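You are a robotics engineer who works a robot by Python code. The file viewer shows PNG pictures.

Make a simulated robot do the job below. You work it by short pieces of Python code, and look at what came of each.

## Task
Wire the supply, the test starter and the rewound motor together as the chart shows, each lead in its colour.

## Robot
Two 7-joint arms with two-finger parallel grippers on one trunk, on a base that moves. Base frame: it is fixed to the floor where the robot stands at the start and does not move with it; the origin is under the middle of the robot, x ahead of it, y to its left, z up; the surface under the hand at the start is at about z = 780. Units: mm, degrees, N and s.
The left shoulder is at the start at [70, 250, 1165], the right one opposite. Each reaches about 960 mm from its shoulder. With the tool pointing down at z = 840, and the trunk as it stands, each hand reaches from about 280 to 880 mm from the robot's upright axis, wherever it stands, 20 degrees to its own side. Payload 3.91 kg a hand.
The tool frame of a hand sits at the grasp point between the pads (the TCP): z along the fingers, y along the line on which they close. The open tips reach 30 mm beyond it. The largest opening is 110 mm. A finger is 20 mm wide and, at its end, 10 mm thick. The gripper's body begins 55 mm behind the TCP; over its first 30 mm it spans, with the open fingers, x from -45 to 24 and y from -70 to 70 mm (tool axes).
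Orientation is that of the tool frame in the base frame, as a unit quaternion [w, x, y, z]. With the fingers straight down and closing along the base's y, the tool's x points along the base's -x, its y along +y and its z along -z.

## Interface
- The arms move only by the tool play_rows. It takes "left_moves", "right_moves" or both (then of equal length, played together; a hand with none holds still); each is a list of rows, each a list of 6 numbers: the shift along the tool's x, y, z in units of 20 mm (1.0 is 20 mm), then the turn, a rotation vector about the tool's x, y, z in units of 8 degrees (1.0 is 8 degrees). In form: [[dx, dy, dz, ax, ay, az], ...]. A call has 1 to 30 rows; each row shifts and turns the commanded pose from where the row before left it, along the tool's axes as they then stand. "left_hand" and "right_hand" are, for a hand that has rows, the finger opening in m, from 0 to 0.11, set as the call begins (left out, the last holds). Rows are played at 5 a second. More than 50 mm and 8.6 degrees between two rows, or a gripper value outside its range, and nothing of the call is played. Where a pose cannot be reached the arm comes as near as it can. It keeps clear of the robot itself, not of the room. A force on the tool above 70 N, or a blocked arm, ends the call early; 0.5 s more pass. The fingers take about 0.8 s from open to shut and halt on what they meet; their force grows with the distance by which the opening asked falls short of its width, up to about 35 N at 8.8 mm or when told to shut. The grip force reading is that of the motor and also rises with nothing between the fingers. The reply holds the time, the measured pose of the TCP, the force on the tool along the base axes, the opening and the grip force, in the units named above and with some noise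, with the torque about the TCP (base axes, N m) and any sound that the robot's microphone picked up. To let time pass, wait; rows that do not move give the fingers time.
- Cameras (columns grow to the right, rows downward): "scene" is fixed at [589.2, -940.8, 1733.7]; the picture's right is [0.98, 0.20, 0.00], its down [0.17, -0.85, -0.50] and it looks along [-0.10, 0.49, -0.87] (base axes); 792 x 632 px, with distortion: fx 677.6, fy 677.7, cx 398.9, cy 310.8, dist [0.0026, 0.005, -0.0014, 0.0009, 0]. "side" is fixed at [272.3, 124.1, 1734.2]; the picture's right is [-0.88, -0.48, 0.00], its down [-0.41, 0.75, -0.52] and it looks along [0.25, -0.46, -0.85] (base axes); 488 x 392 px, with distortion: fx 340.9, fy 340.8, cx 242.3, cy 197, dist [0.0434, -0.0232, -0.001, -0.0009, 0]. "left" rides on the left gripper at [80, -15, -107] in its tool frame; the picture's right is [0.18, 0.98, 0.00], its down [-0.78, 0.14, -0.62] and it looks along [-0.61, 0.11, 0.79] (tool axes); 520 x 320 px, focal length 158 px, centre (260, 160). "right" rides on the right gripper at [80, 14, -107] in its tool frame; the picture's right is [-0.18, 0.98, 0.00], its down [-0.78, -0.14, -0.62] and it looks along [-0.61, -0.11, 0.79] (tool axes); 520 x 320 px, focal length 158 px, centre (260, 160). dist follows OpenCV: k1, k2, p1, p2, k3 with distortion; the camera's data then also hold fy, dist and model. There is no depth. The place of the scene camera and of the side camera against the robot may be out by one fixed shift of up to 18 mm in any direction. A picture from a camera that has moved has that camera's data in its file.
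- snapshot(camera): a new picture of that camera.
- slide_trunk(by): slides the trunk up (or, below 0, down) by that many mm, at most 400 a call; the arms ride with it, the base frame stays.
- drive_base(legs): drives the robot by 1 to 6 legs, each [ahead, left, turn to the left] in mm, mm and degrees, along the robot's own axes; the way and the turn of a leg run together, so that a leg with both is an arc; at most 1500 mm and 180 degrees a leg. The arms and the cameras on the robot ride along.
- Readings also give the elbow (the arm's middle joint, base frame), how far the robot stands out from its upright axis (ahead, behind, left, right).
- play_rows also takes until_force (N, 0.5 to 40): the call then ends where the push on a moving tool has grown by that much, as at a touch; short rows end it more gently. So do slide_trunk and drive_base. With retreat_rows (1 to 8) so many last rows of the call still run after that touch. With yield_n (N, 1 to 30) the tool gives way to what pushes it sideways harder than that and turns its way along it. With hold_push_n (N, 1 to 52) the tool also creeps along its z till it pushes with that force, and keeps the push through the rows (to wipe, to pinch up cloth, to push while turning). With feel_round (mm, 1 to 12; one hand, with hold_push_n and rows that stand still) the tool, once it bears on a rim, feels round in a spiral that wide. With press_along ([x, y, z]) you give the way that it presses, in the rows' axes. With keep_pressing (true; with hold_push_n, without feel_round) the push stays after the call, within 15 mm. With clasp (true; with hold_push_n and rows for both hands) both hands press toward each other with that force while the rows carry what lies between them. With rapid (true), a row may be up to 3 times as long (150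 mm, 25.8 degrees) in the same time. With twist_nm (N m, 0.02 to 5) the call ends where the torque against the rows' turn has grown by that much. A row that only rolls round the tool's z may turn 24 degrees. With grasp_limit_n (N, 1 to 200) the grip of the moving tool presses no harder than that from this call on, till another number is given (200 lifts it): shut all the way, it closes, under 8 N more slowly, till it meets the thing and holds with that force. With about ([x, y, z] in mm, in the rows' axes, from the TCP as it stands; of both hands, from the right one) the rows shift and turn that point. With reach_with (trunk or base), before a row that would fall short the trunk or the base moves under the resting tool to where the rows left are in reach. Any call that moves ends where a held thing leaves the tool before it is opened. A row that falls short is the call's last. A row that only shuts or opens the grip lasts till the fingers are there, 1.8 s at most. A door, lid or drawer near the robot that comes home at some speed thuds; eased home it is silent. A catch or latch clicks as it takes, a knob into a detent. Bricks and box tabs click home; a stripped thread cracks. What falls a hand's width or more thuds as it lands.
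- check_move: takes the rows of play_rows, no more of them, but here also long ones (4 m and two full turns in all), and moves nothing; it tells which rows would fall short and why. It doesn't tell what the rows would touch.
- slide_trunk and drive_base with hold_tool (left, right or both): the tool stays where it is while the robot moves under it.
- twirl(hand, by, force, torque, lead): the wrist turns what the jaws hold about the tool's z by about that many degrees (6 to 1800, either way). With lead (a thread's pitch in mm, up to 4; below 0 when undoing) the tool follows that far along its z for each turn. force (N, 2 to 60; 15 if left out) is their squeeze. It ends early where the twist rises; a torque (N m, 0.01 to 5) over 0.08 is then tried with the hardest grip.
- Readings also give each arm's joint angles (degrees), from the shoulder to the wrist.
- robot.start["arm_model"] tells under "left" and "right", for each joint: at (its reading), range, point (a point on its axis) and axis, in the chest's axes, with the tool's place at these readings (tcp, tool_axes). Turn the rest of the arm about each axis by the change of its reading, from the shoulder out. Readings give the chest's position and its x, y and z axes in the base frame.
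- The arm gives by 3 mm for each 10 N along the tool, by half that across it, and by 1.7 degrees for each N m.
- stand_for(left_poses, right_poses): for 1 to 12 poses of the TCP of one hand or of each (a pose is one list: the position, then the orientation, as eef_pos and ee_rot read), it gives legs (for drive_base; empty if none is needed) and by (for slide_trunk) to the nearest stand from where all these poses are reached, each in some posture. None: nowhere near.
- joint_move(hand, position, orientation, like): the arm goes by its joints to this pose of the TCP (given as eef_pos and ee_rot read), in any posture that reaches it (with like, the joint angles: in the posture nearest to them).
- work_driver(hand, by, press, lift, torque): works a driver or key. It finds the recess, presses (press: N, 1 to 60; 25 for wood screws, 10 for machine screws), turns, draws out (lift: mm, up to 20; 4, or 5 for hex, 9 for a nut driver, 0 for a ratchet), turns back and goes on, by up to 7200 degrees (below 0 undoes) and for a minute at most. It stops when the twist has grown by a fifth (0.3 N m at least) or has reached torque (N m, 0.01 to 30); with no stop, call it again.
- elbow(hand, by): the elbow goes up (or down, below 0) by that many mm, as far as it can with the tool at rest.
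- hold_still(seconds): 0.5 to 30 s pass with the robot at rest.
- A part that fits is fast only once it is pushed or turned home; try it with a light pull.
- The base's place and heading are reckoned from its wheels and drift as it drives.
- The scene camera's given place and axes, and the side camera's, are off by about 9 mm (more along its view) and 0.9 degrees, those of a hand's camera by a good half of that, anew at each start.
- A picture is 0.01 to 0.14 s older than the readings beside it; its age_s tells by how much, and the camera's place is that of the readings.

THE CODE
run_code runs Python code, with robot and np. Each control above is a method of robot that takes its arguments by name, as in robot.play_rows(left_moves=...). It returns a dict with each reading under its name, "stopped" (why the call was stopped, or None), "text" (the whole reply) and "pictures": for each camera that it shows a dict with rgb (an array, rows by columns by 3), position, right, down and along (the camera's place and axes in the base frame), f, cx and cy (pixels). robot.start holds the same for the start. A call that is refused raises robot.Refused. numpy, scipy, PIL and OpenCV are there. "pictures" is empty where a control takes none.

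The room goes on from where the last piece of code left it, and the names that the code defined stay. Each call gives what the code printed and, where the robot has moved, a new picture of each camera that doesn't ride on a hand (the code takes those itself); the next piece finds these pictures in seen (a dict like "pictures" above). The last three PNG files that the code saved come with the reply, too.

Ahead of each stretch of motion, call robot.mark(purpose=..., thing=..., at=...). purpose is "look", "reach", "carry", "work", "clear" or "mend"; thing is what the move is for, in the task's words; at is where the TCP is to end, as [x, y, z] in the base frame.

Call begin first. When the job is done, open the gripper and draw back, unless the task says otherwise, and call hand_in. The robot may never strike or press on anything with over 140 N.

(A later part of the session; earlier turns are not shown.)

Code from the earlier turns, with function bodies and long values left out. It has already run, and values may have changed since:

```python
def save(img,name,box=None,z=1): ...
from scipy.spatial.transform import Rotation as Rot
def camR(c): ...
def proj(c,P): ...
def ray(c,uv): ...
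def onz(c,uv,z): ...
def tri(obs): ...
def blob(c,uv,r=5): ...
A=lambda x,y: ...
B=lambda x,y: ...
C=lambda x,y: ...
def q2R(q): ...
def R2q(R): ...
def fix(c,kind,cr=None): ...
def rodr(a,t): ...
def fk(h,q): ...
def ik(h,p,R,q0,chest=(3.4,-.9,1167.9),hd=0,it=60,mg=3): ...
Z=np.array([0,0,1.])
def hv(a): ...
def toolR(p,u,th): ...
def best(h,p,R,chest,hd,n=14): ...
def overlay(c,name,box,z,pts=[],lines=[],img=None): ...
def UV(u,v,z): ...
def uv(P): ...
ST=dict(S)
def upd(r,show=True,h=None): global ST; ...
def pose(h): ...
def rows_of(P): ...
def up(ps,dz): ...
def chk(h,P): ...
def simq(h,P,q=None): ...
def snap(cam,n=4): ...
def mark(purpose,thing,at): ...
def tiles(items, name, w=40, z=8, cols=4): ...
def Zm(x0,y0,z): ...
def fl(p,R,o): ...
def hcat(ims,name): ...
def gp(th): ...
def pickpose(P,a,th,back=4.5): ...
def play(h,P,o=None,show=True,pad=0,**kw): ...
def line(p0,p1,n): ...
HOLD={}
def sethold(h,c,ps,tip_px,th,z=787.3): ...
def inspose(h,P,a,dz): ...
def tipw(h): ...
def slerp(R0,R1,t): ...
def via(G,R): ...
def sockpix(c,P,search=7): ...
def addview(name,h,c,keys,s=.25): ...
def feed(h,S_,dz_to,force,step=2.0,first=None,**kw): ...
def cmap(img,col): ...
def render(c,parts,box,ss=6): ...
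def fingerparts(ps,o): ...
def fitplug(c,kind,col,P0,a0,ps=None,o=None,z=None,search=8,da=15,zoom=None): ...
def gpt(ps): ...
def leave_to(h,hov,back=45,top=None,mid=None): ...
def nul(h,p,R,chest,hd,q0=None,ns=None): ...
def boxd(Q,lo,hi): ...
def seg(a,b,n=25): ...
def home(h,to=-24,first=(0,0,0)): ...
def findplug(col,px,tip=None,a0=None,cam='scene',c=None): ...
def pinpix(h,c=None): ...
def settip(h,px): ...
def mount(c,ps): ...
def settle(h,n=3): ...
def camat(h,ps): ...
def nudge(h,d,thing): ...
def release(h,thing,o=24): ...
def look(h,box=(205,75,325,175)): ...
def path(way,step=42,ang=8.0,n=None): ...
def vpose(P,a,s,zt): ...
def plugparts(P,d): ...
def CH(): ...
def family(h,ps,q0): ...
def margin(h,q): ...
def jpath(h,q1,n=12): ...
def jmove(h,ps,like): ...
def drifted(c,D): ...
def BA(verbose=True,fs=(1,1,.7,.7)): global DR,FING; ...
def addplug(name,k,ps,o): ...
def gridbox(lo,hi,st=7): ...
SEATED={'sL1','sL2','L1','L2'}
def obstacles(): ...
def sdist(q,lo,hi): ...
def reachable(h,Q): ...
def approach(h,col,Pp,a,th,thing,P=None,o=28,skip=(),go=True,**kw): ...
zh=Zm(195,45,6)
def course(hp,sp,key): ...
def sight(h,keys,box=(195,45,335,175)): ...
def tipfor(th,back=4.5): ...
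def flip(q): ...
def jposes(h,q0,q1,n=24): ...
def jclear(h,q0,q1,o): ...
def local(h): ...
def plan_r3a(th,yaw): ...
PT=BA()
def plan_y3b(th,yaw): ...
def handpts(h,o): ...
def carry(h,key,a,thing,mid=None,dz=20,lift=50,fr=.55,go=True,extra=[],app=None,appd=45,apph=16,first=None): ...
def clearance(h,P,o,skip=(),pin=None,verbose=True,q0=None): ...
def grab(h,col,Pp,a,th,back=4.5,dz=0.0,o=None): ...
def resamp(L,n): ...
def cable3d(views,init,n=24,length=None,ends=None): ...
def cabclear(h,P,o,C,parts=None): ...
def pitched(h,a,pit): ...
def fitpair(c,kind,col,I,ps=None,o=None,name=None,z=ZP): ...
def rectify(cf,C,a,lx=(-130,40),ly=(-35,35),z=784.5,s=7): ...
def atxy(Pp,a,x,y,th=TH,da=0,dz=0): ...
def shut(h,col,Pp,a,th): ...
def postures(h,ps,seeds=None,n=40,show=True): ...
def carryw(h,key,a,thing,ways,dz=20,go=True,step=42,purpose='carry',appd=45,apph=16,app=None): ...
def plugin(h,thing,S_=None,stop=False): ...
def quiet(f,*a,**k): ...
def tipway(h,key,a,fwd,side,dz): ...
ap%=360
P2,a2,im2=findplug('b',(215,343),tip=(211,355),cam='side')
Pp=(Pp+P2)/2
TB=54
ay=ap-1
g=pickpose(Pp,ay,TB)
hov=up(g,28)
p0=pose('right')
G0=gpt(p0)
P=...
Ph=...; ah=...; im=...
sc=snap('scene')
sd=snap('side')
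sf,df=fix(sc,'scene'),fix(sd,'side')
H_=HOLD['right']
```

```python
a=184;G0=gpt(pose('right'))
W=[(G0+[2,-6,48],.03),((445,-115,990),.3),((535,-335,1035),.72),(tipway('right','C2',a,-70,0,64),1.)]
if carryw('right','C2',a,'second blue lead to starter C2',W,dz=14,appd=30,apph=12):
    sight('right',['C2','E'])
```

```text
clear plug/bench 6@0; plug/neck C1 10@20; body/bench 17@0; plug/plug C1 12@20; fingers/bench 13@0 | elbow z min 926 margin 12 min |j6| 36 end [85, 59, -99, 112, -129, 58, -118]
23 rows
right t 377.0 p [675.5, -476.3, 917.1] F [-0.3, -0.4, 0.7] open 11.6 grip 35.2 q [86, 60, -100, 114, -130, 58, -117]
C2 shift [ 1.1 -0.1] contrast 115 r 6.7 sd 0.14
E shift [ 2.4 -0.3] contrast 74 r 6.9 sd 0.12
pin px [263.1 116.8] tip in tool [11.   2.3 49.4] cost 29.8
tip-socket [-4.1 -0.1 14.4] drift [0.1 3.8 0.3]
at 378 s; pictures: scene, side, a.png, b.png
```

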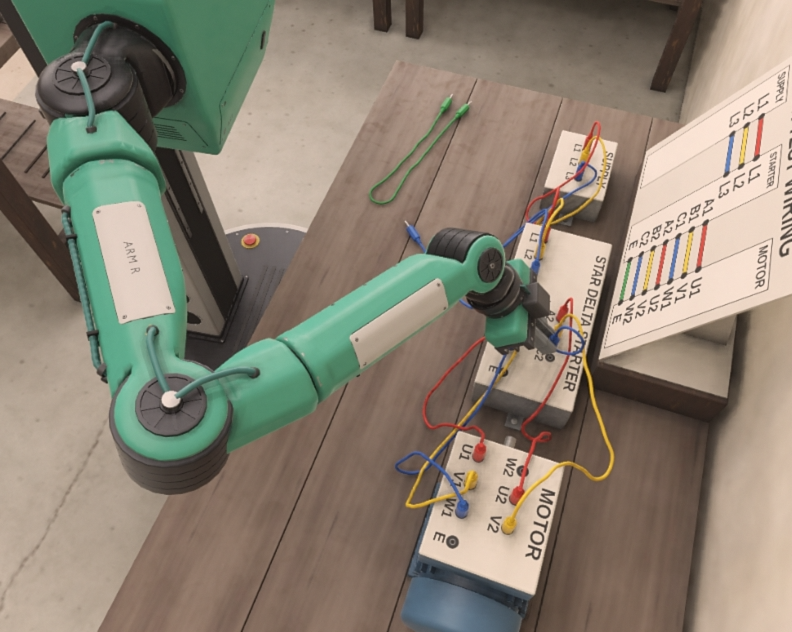

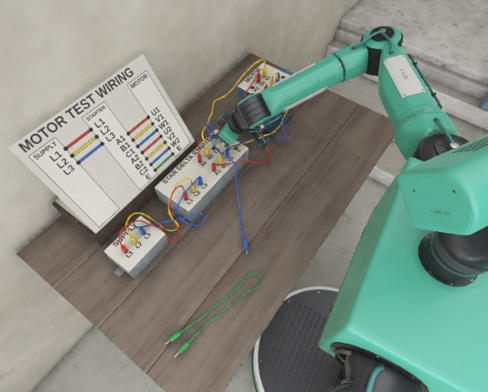

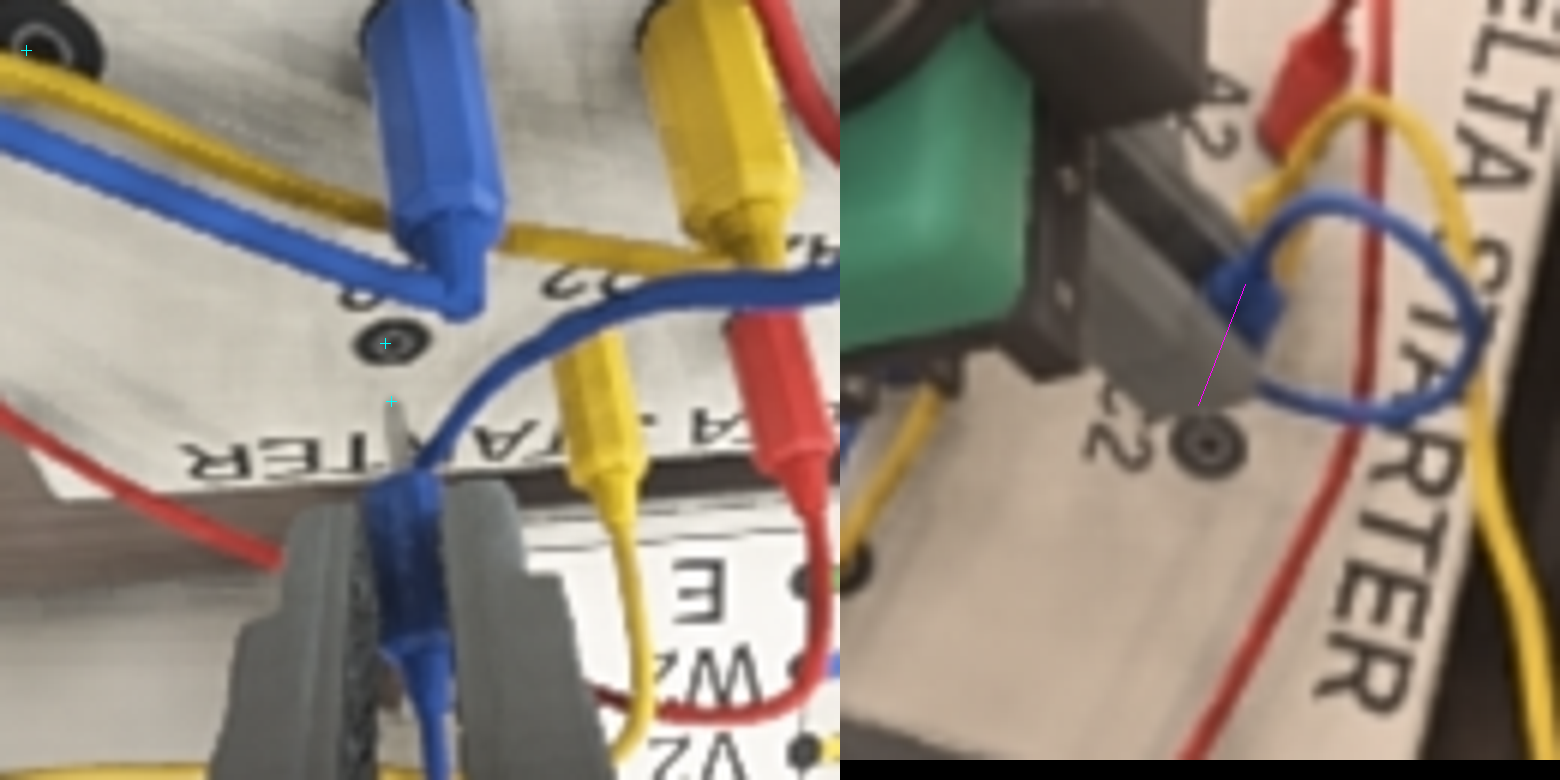

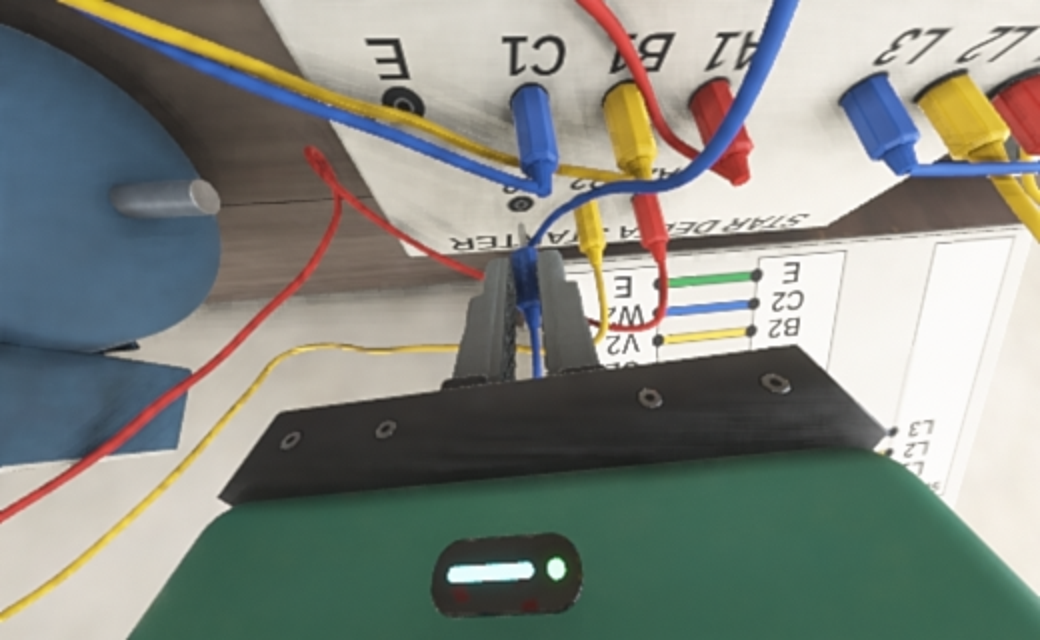

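```python
H_=HOLD['right'];sc=snap('scene');sd=snap('side');sf,df=fix(sc,'scene'),fix(sd,'side');rf=fix(H_['hov'],'right');T=tipw('right')
u=proj(sf,PT['C2'])[0].astype(int);o_=np.array([u[0]-45,u[1]-55])
Ls=(np.array([(1262,252),(1295,212),(1335,200),(1385,212),(1425,240),(1478,325),(1455,385),(1400,415),(1330,408),(1265,388)])-[840,0])/8+o_-.5
Lh=np.r_[np.array([(422,468),(445,430),(480,385),(540,345),(620,305),(700,288),(835,283)])/6+[195,45]-.5,np.array([(690,172),(725,135),(760,65),(788,2)])/2-.5]
Bc=cable3d([(sf,Ls),(rf,Lh)],[T+Z*57,T+[12,0,85],T+[40,0,75],T+[45,-3,35],T+[10,3,15],T+[-20,25,25],T+[-55,50,35],T+[-90,60,30]],n=26)
print(np.c_[(Bc-T)@-hv(184),(Bc-T)@hv(94),Bc[:,2]-850].round())
hcat([overlay(df,None,(185,105,265,185),9,lines=[Bc]),overlay(sf,None,(510,290,610,390),7,lines=[Bc])],'a.png');overlay(rf,'b.png',(220,0,420,200),5,lines=[Bc])
```

```text
cost 22.8 length 261
[[  0.  -0.  71.]
 [  3.   1.  82.]
 [  8.  -1.  91.]
 [ 13.  -5.  98.]
 [ 21. -11. 101.]
 [ 27. -17.  96.]
 [ 32. -19.  88.]
 [ 34. -18.  78.]
 [ 34. -17.  67.]
 [ 34. -15.  57.]
 [ 32. -13.  46.]
 [ 27. -10.  37.]
 [ 19.  -7.  31.]
 [ 10.  -3.  28.]
 [  1.   3.  27.]
 [ -9.   8.  27.]
 [-18.  14.  27.]
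 [-27.  20.  30.]
 [-35.  26.  33.]
 [-43.  33.  36.]
 [-49.  40.  41.]
 [-54.  48.  47.]
 [-62.  52.  50.]
 [-70.  57.  48.]
 [-79.  60.  44.]
 [-87.  62.  40.]]
at 378 s; pictures: a.png, b.png
```

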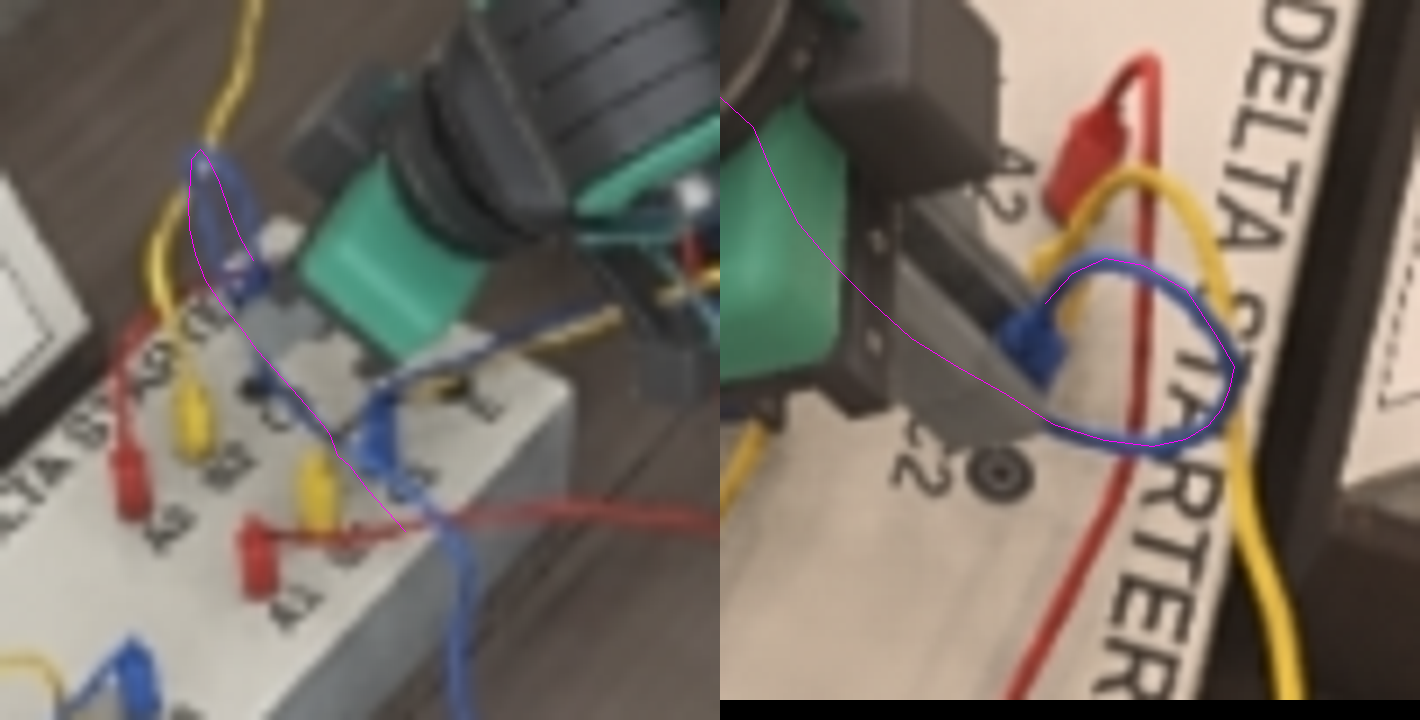

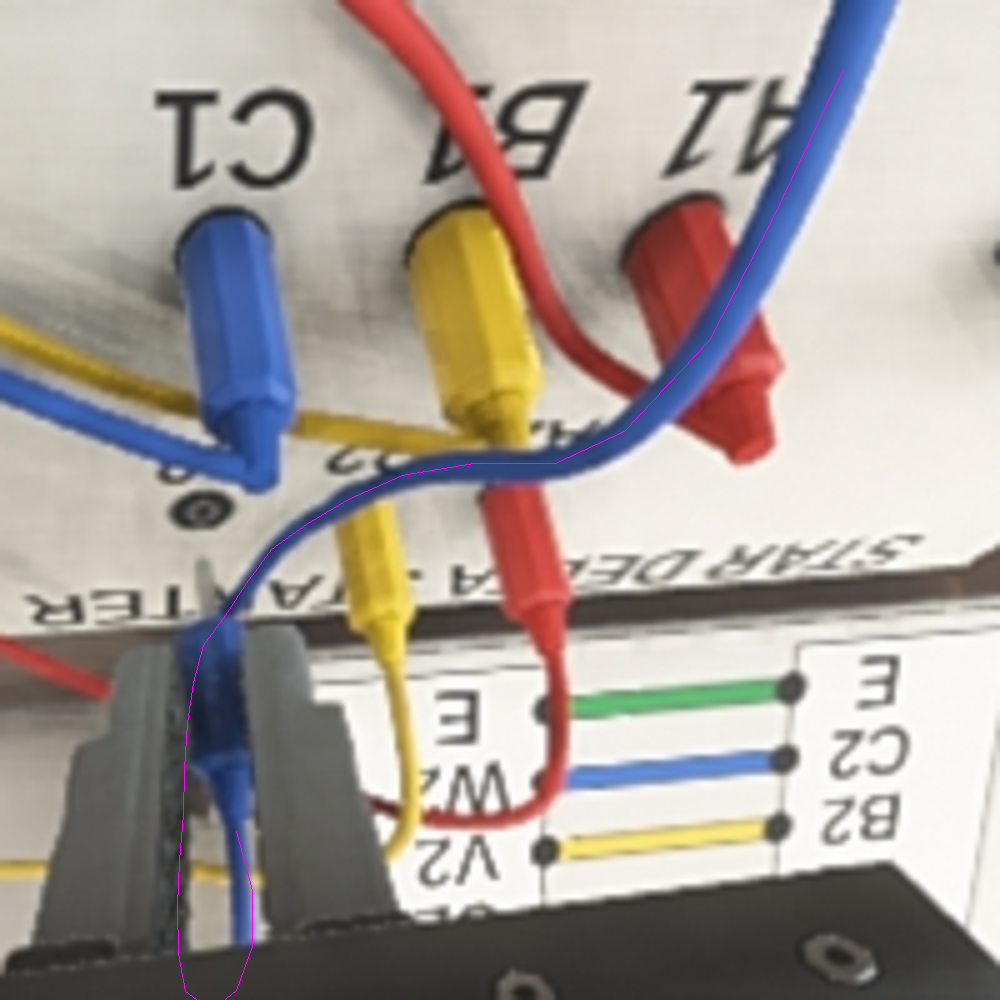

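```python
p0=pose('right');G0=gpt(p0)
Rr=Rot.from_rotvec(hv(184)*np.radians(25)).as_matrix();print(Rr@-Z)
Ru=Rot.from_rotvec(Z*np.radians(-8)).as_matrix()@Rr@p0[1]
P=path([p0,via(G0+hv(184)*12+Z*35,slerp(p0[1],Ru,.35)),via(G0+hv(184)*25+Z*75,Ru)],step=22)
if (Rr@-Z)[1]<0 and clearance('right',P,12,pin=1) and reachable('right',P):
    mark('mend','blue cable hooked on its own pin',P[-1][0]);r=play('right',P)
    c=settle('right');sc=snap('scene');sd=snap('side');sf,df=fix(sc,'scene'),fix(sd,'side')
    save(c,'b.png',z=2);hcat([overlay(df,None,(180,85,280,185),8),overlay(sf,None,(480,260,620,400),6)],'a.png')
```

```text
[ 0.  -0.4 -0.9]
clear plug/starter 14@0; tips/neck B2 15@0; tips/plug B2 19@0; fingers/neck C1 26@0; fingers/neck B1 26@0 | elbow z min 1147 margin 23 min |j6| 58 end [96, 50, -103, 119, -132, 92, -113]
right t 379.2 p [651.6, -465.1, 991.2] F [-0.9, 0.9, 0.4] open 11.6 grip 35.7 q [95, 50, -102, 119, -133, 92, -113]
at 382 s; pictures: scene, side, b.png, a.png
```

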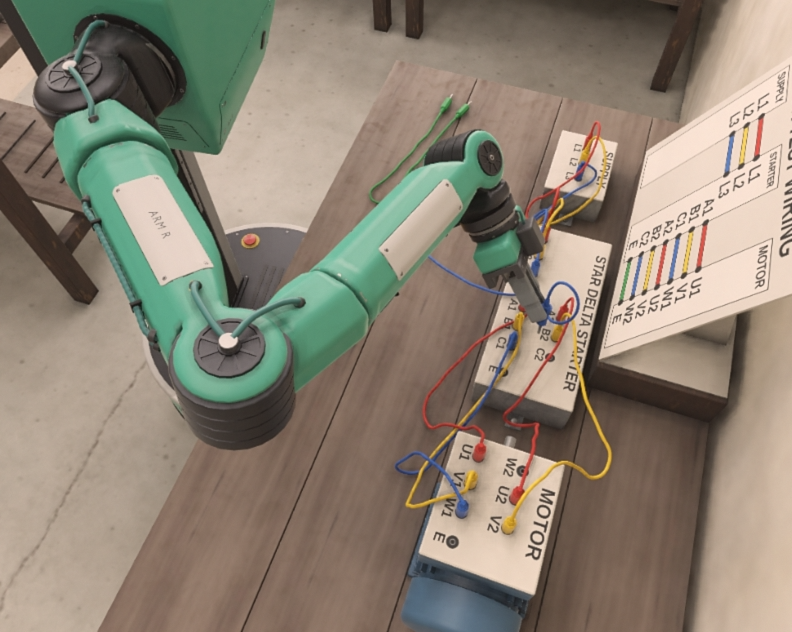

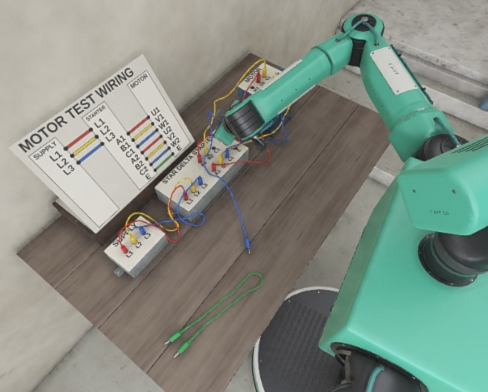

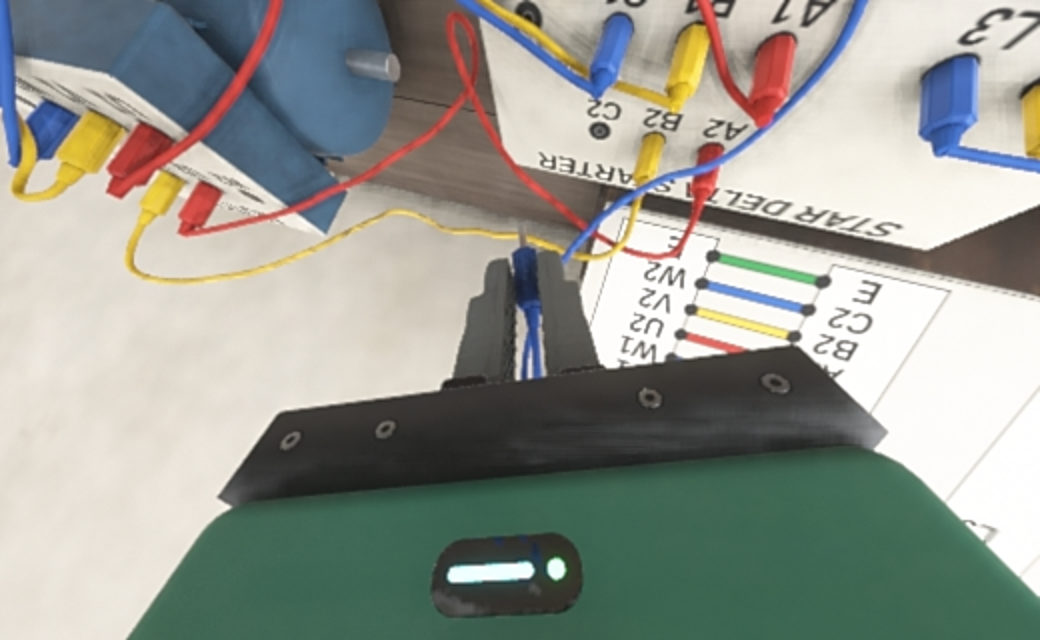

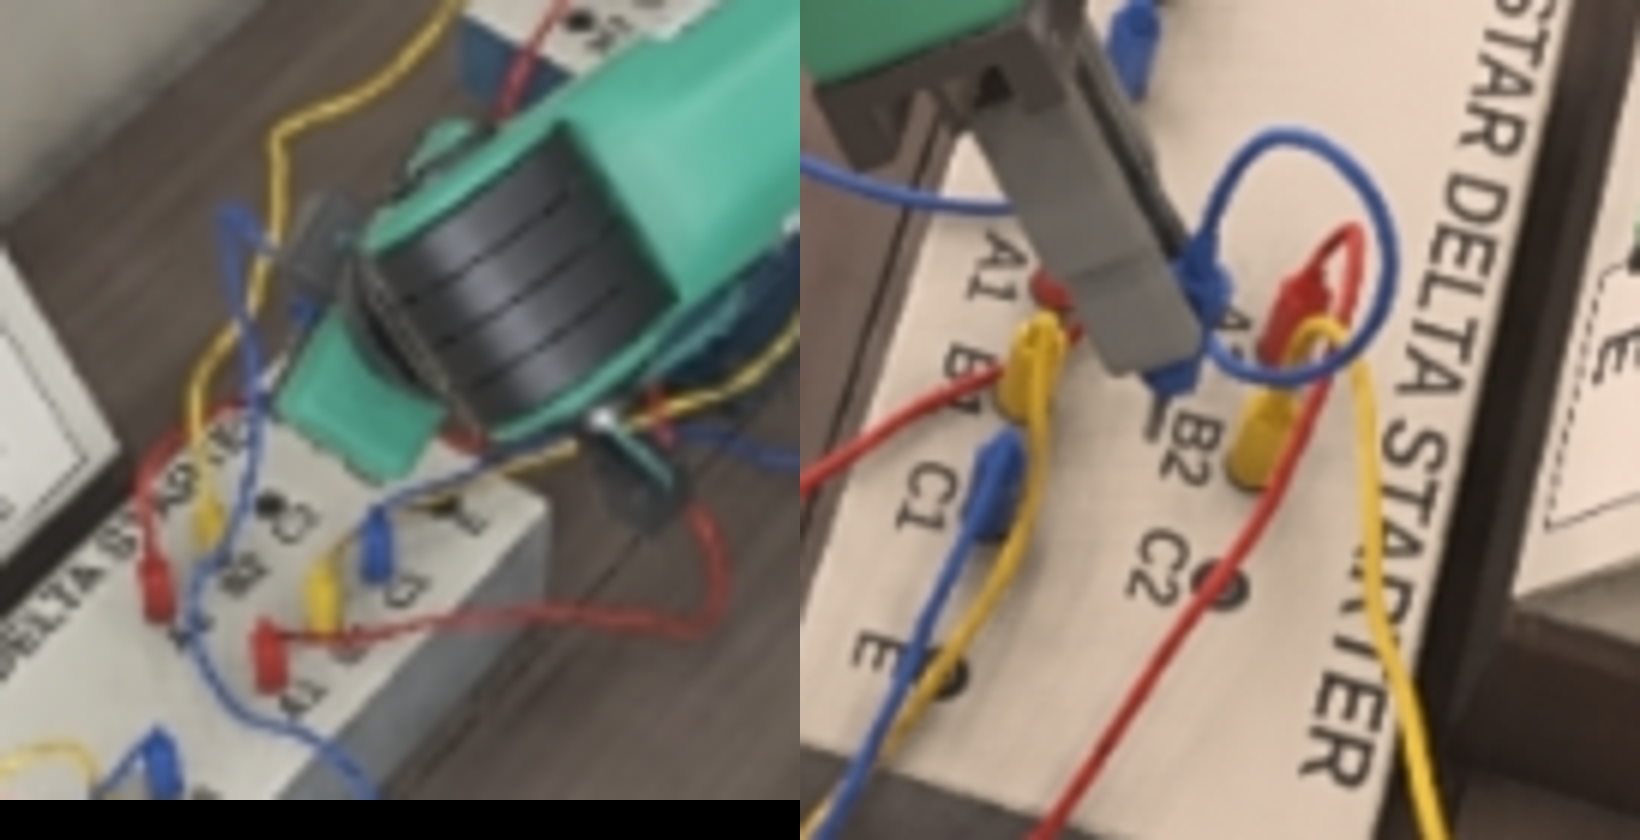

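```python
a=193
if carryw('right','C2',a,'second blue lead to starter C2',[],dz=13,appd=20,apph=22,step=24):
    sight('right',['C2','E'])
```

```text
clear plug/starter 13@9; tips/neck B2 14@9; tips/plug B2 18@9; fingers/neck C1 24@7; tips/neck C1 24@6 | elbow z min 1146 margin 23 min |j6| 52 end [85, 61, -99, 111, -124, 52, -130]
9 rows
right t 386.6 p [679.9, -477.7, 915.8] F [-0.4, -0.3, 0.5] open 11.6 grip 35.0 q [85, 62, -99, 112, -125, 52, -130]
C2 shift [-0.5  0. ] contrast 108 r 6.8 sd 0.09
E shift [-0.8 -0.7] contrast 67 r 7.1 sd 0.04
pin px [259.9 111.3] tip in tool [15.1 -0.2 55. ] cost 27.2
pin fit taken
tip-socket [-1.2 -0.7 13.9] drift [-1.2  1.7  1.2]
at 388 s; pictures: scene, side, a.png, b.png
```

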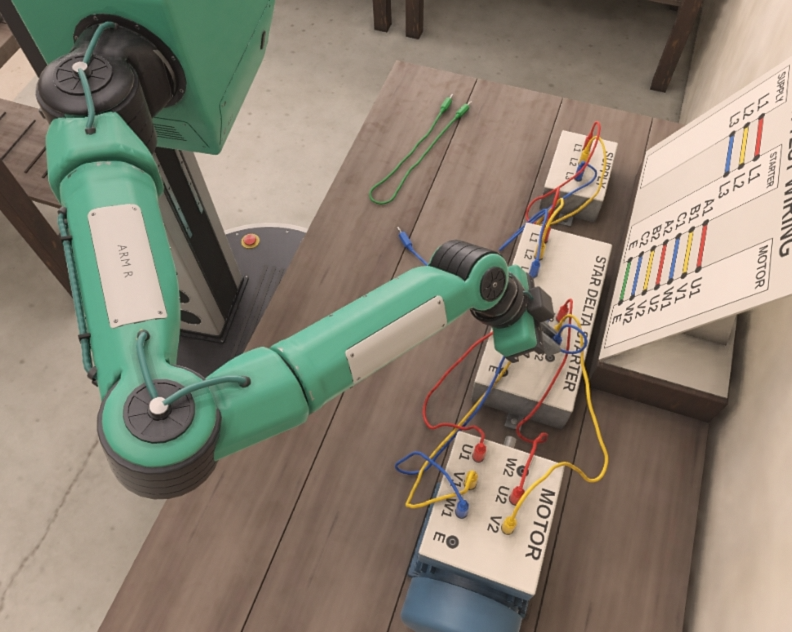

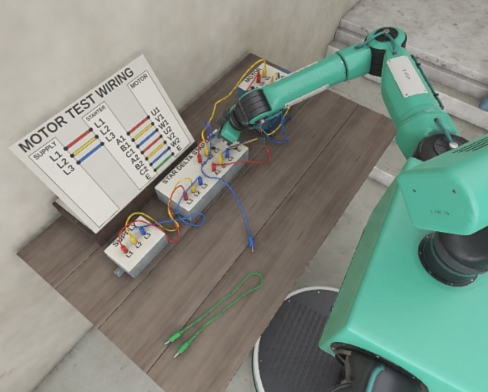

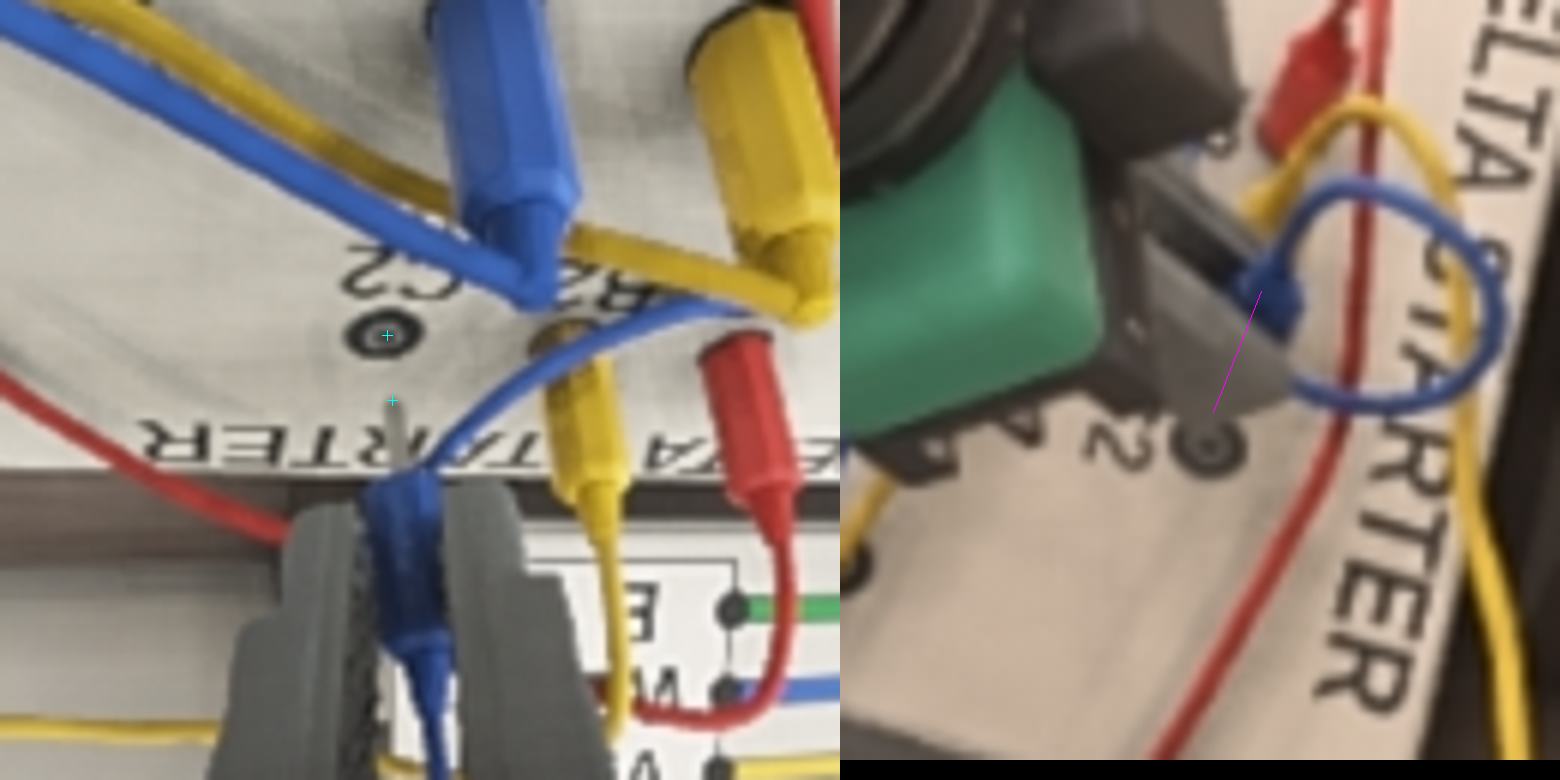

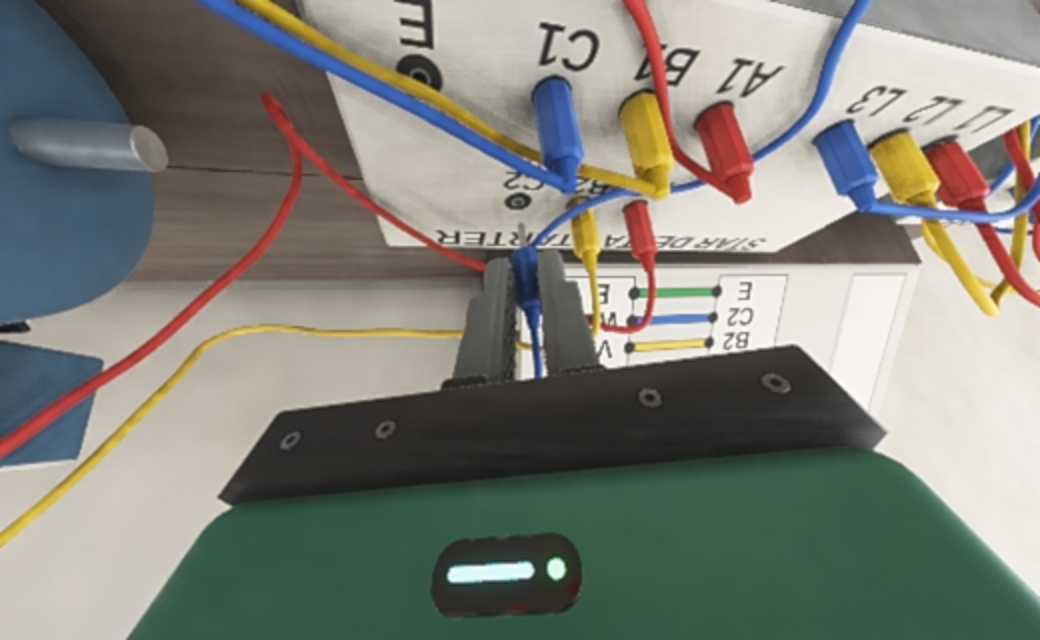

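```python
a=218;p0=pose('right');e=inspose('right',PT['C2'],a,11);P=path([p0,e],step=20,ang=6);end=inspose('right',PT['C2'],a,-15.5)
if clearance('right',P,12,pin=1) and clearance('right',P+[end],18) and reachable('right',P+[end]):
    mark('mend','blue cable beside its own pin',e[0]);r=play('right',P);HOLD['right']['a']=a
    sight('right',['C2','E'])
```

```text
clear plug/starter 11@8; tips/neck B2 15@3; fingers/neck C1 20@8; tips/plug B2 19@0; fingers/plug C1 27@8 | elbow z min 1144 margin 3 min |j6| 22 end [116, 54, -141, 106, -90, 22, -169]
clear fingers/neck C1 8@9; fingers/plug C1 10@9; tips/starter 8@9; tips/plug B2 10@9; tips/neck B2 13@2 | elbow z min 1144 margin 3 min |j6| 18 end [114, 52, -144, 104, -90, 18, -169]
right t 393.0 p [684.7, -485.3, 912.6] F [-0.7, -0.3, 0.1] open 11.6 grip 35.6 q [112, 57, -135, 105, -89, 26, -173]
C2 shift [-0.4 -0. ] contrast 114 r 6.9 sd 0.12
E shift [ 0.  -0.3] contrast 86 r 7.0 sd 0.08
pin px [259.9 111.3] tip in tool [15.1 -0.2 55. ] cost 33.3
pin fit taken
tip-socket [0.2 0.  9.4] drift [-0.7  1.4 -0.2]
at 394 s; pictures: scene, side, a.png, b.png
```

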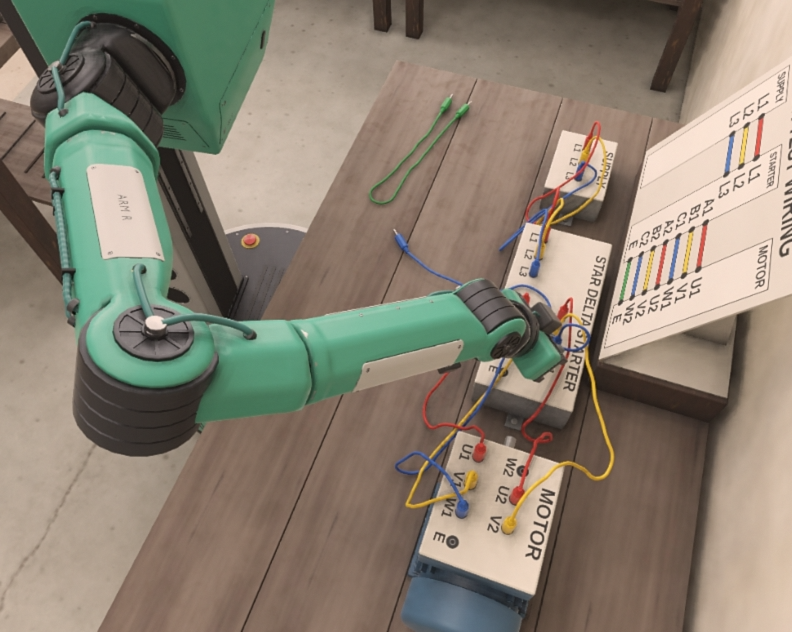

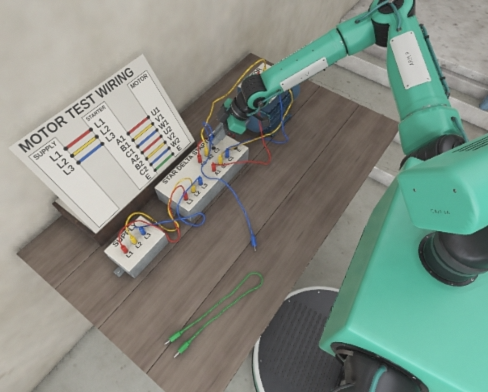

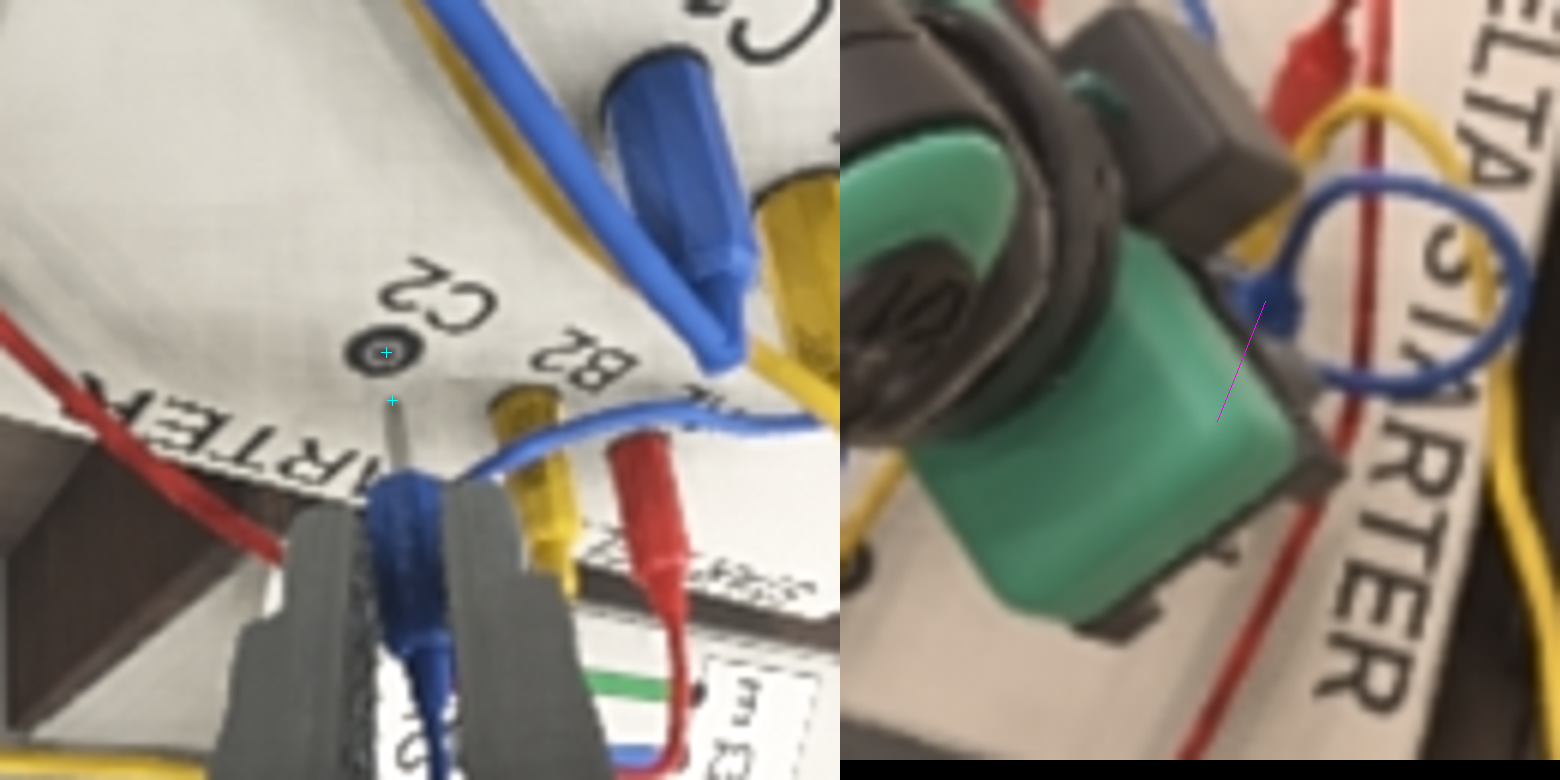

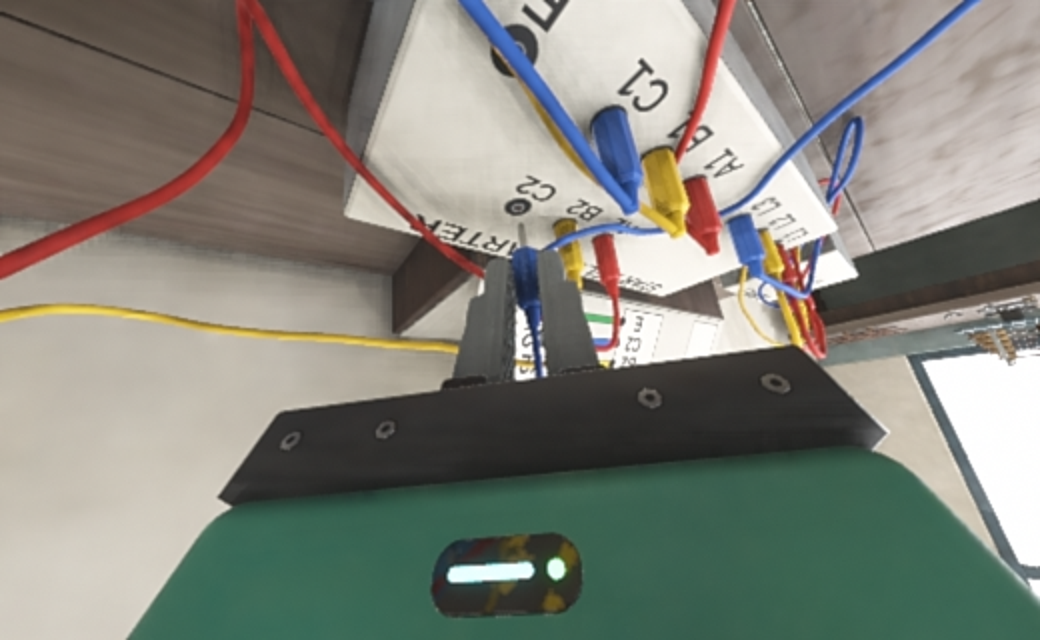

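```python
plugin('right','blue plug into starter C2',stop=True);look('right');print(np.round(ST['right_joint angles']))
```

```text
socket offset [-0.1 -0.3  0.1] res 0.79
above [0.3 0.3 6.7] [-0.1 -1.   4.6] side shift [0.3 1. ]
tip-socket [ 1.2 -2.  -2. ]
F [-1.7 -2.3 -0.9] stopped in row 5 (right hand):
[ 106.   59. -128.  105.  -93.   29. -172.]
at 396 s; pictures: scene, side, a.png
```

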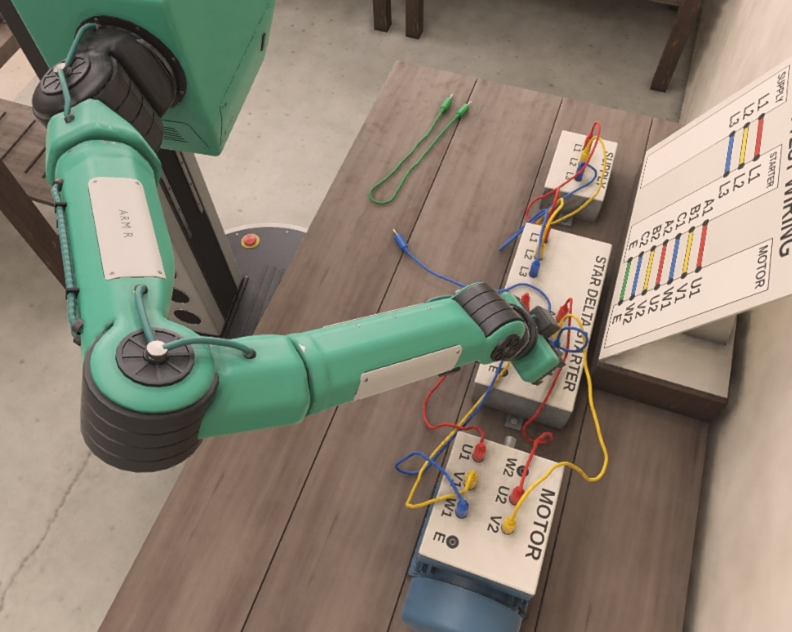

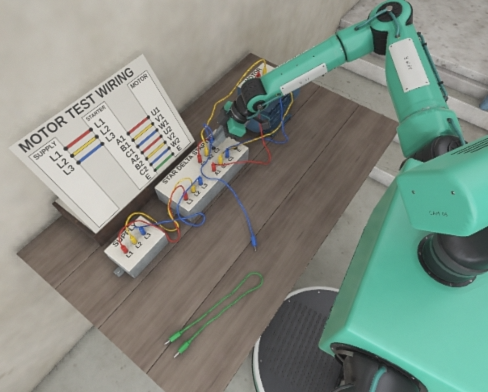

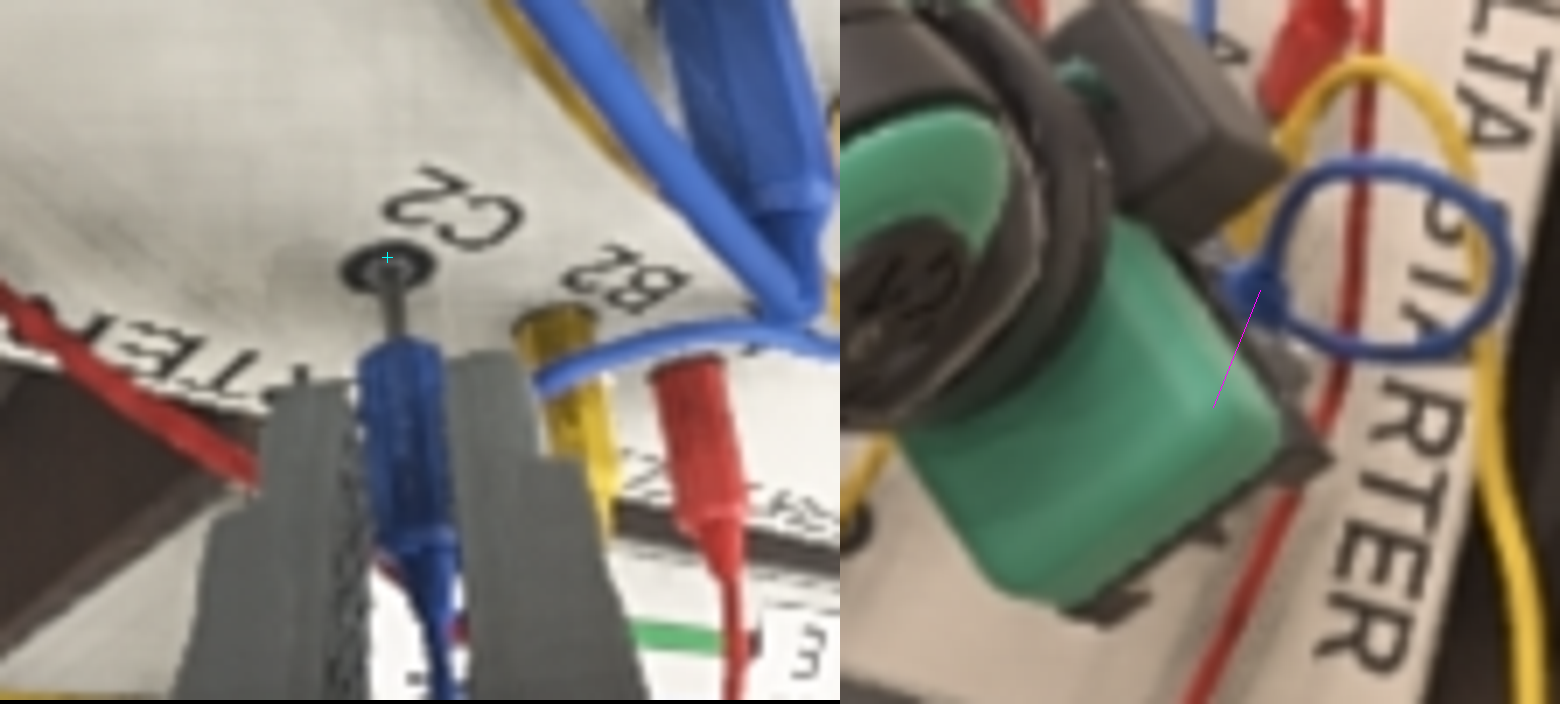

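```python
ok=nudge('right',hv(225)*1.5,'blue plug into starter C2');print(ok)
if ok: SEATED.add('C2')
look('right');print(np.round(ST['right_joint angles']))
```

```text
[-0.2 -1.1 -5.9] [0.2, -0.7, -1.3] stopped in row 6 (right hand):
tip-socket [ -1.1  -1.5 -15.4]
F [-2.3, -3.2, 14.1] heard snap None
pull [-0.66, -0.49, 1.4] tip-socket [ -1.2  -1.3 -15.4] heard None
True
[ 100.   60. -123.  104.  -96.   30. -172.]
at 401 s; pictures: scene, side, a.png
```

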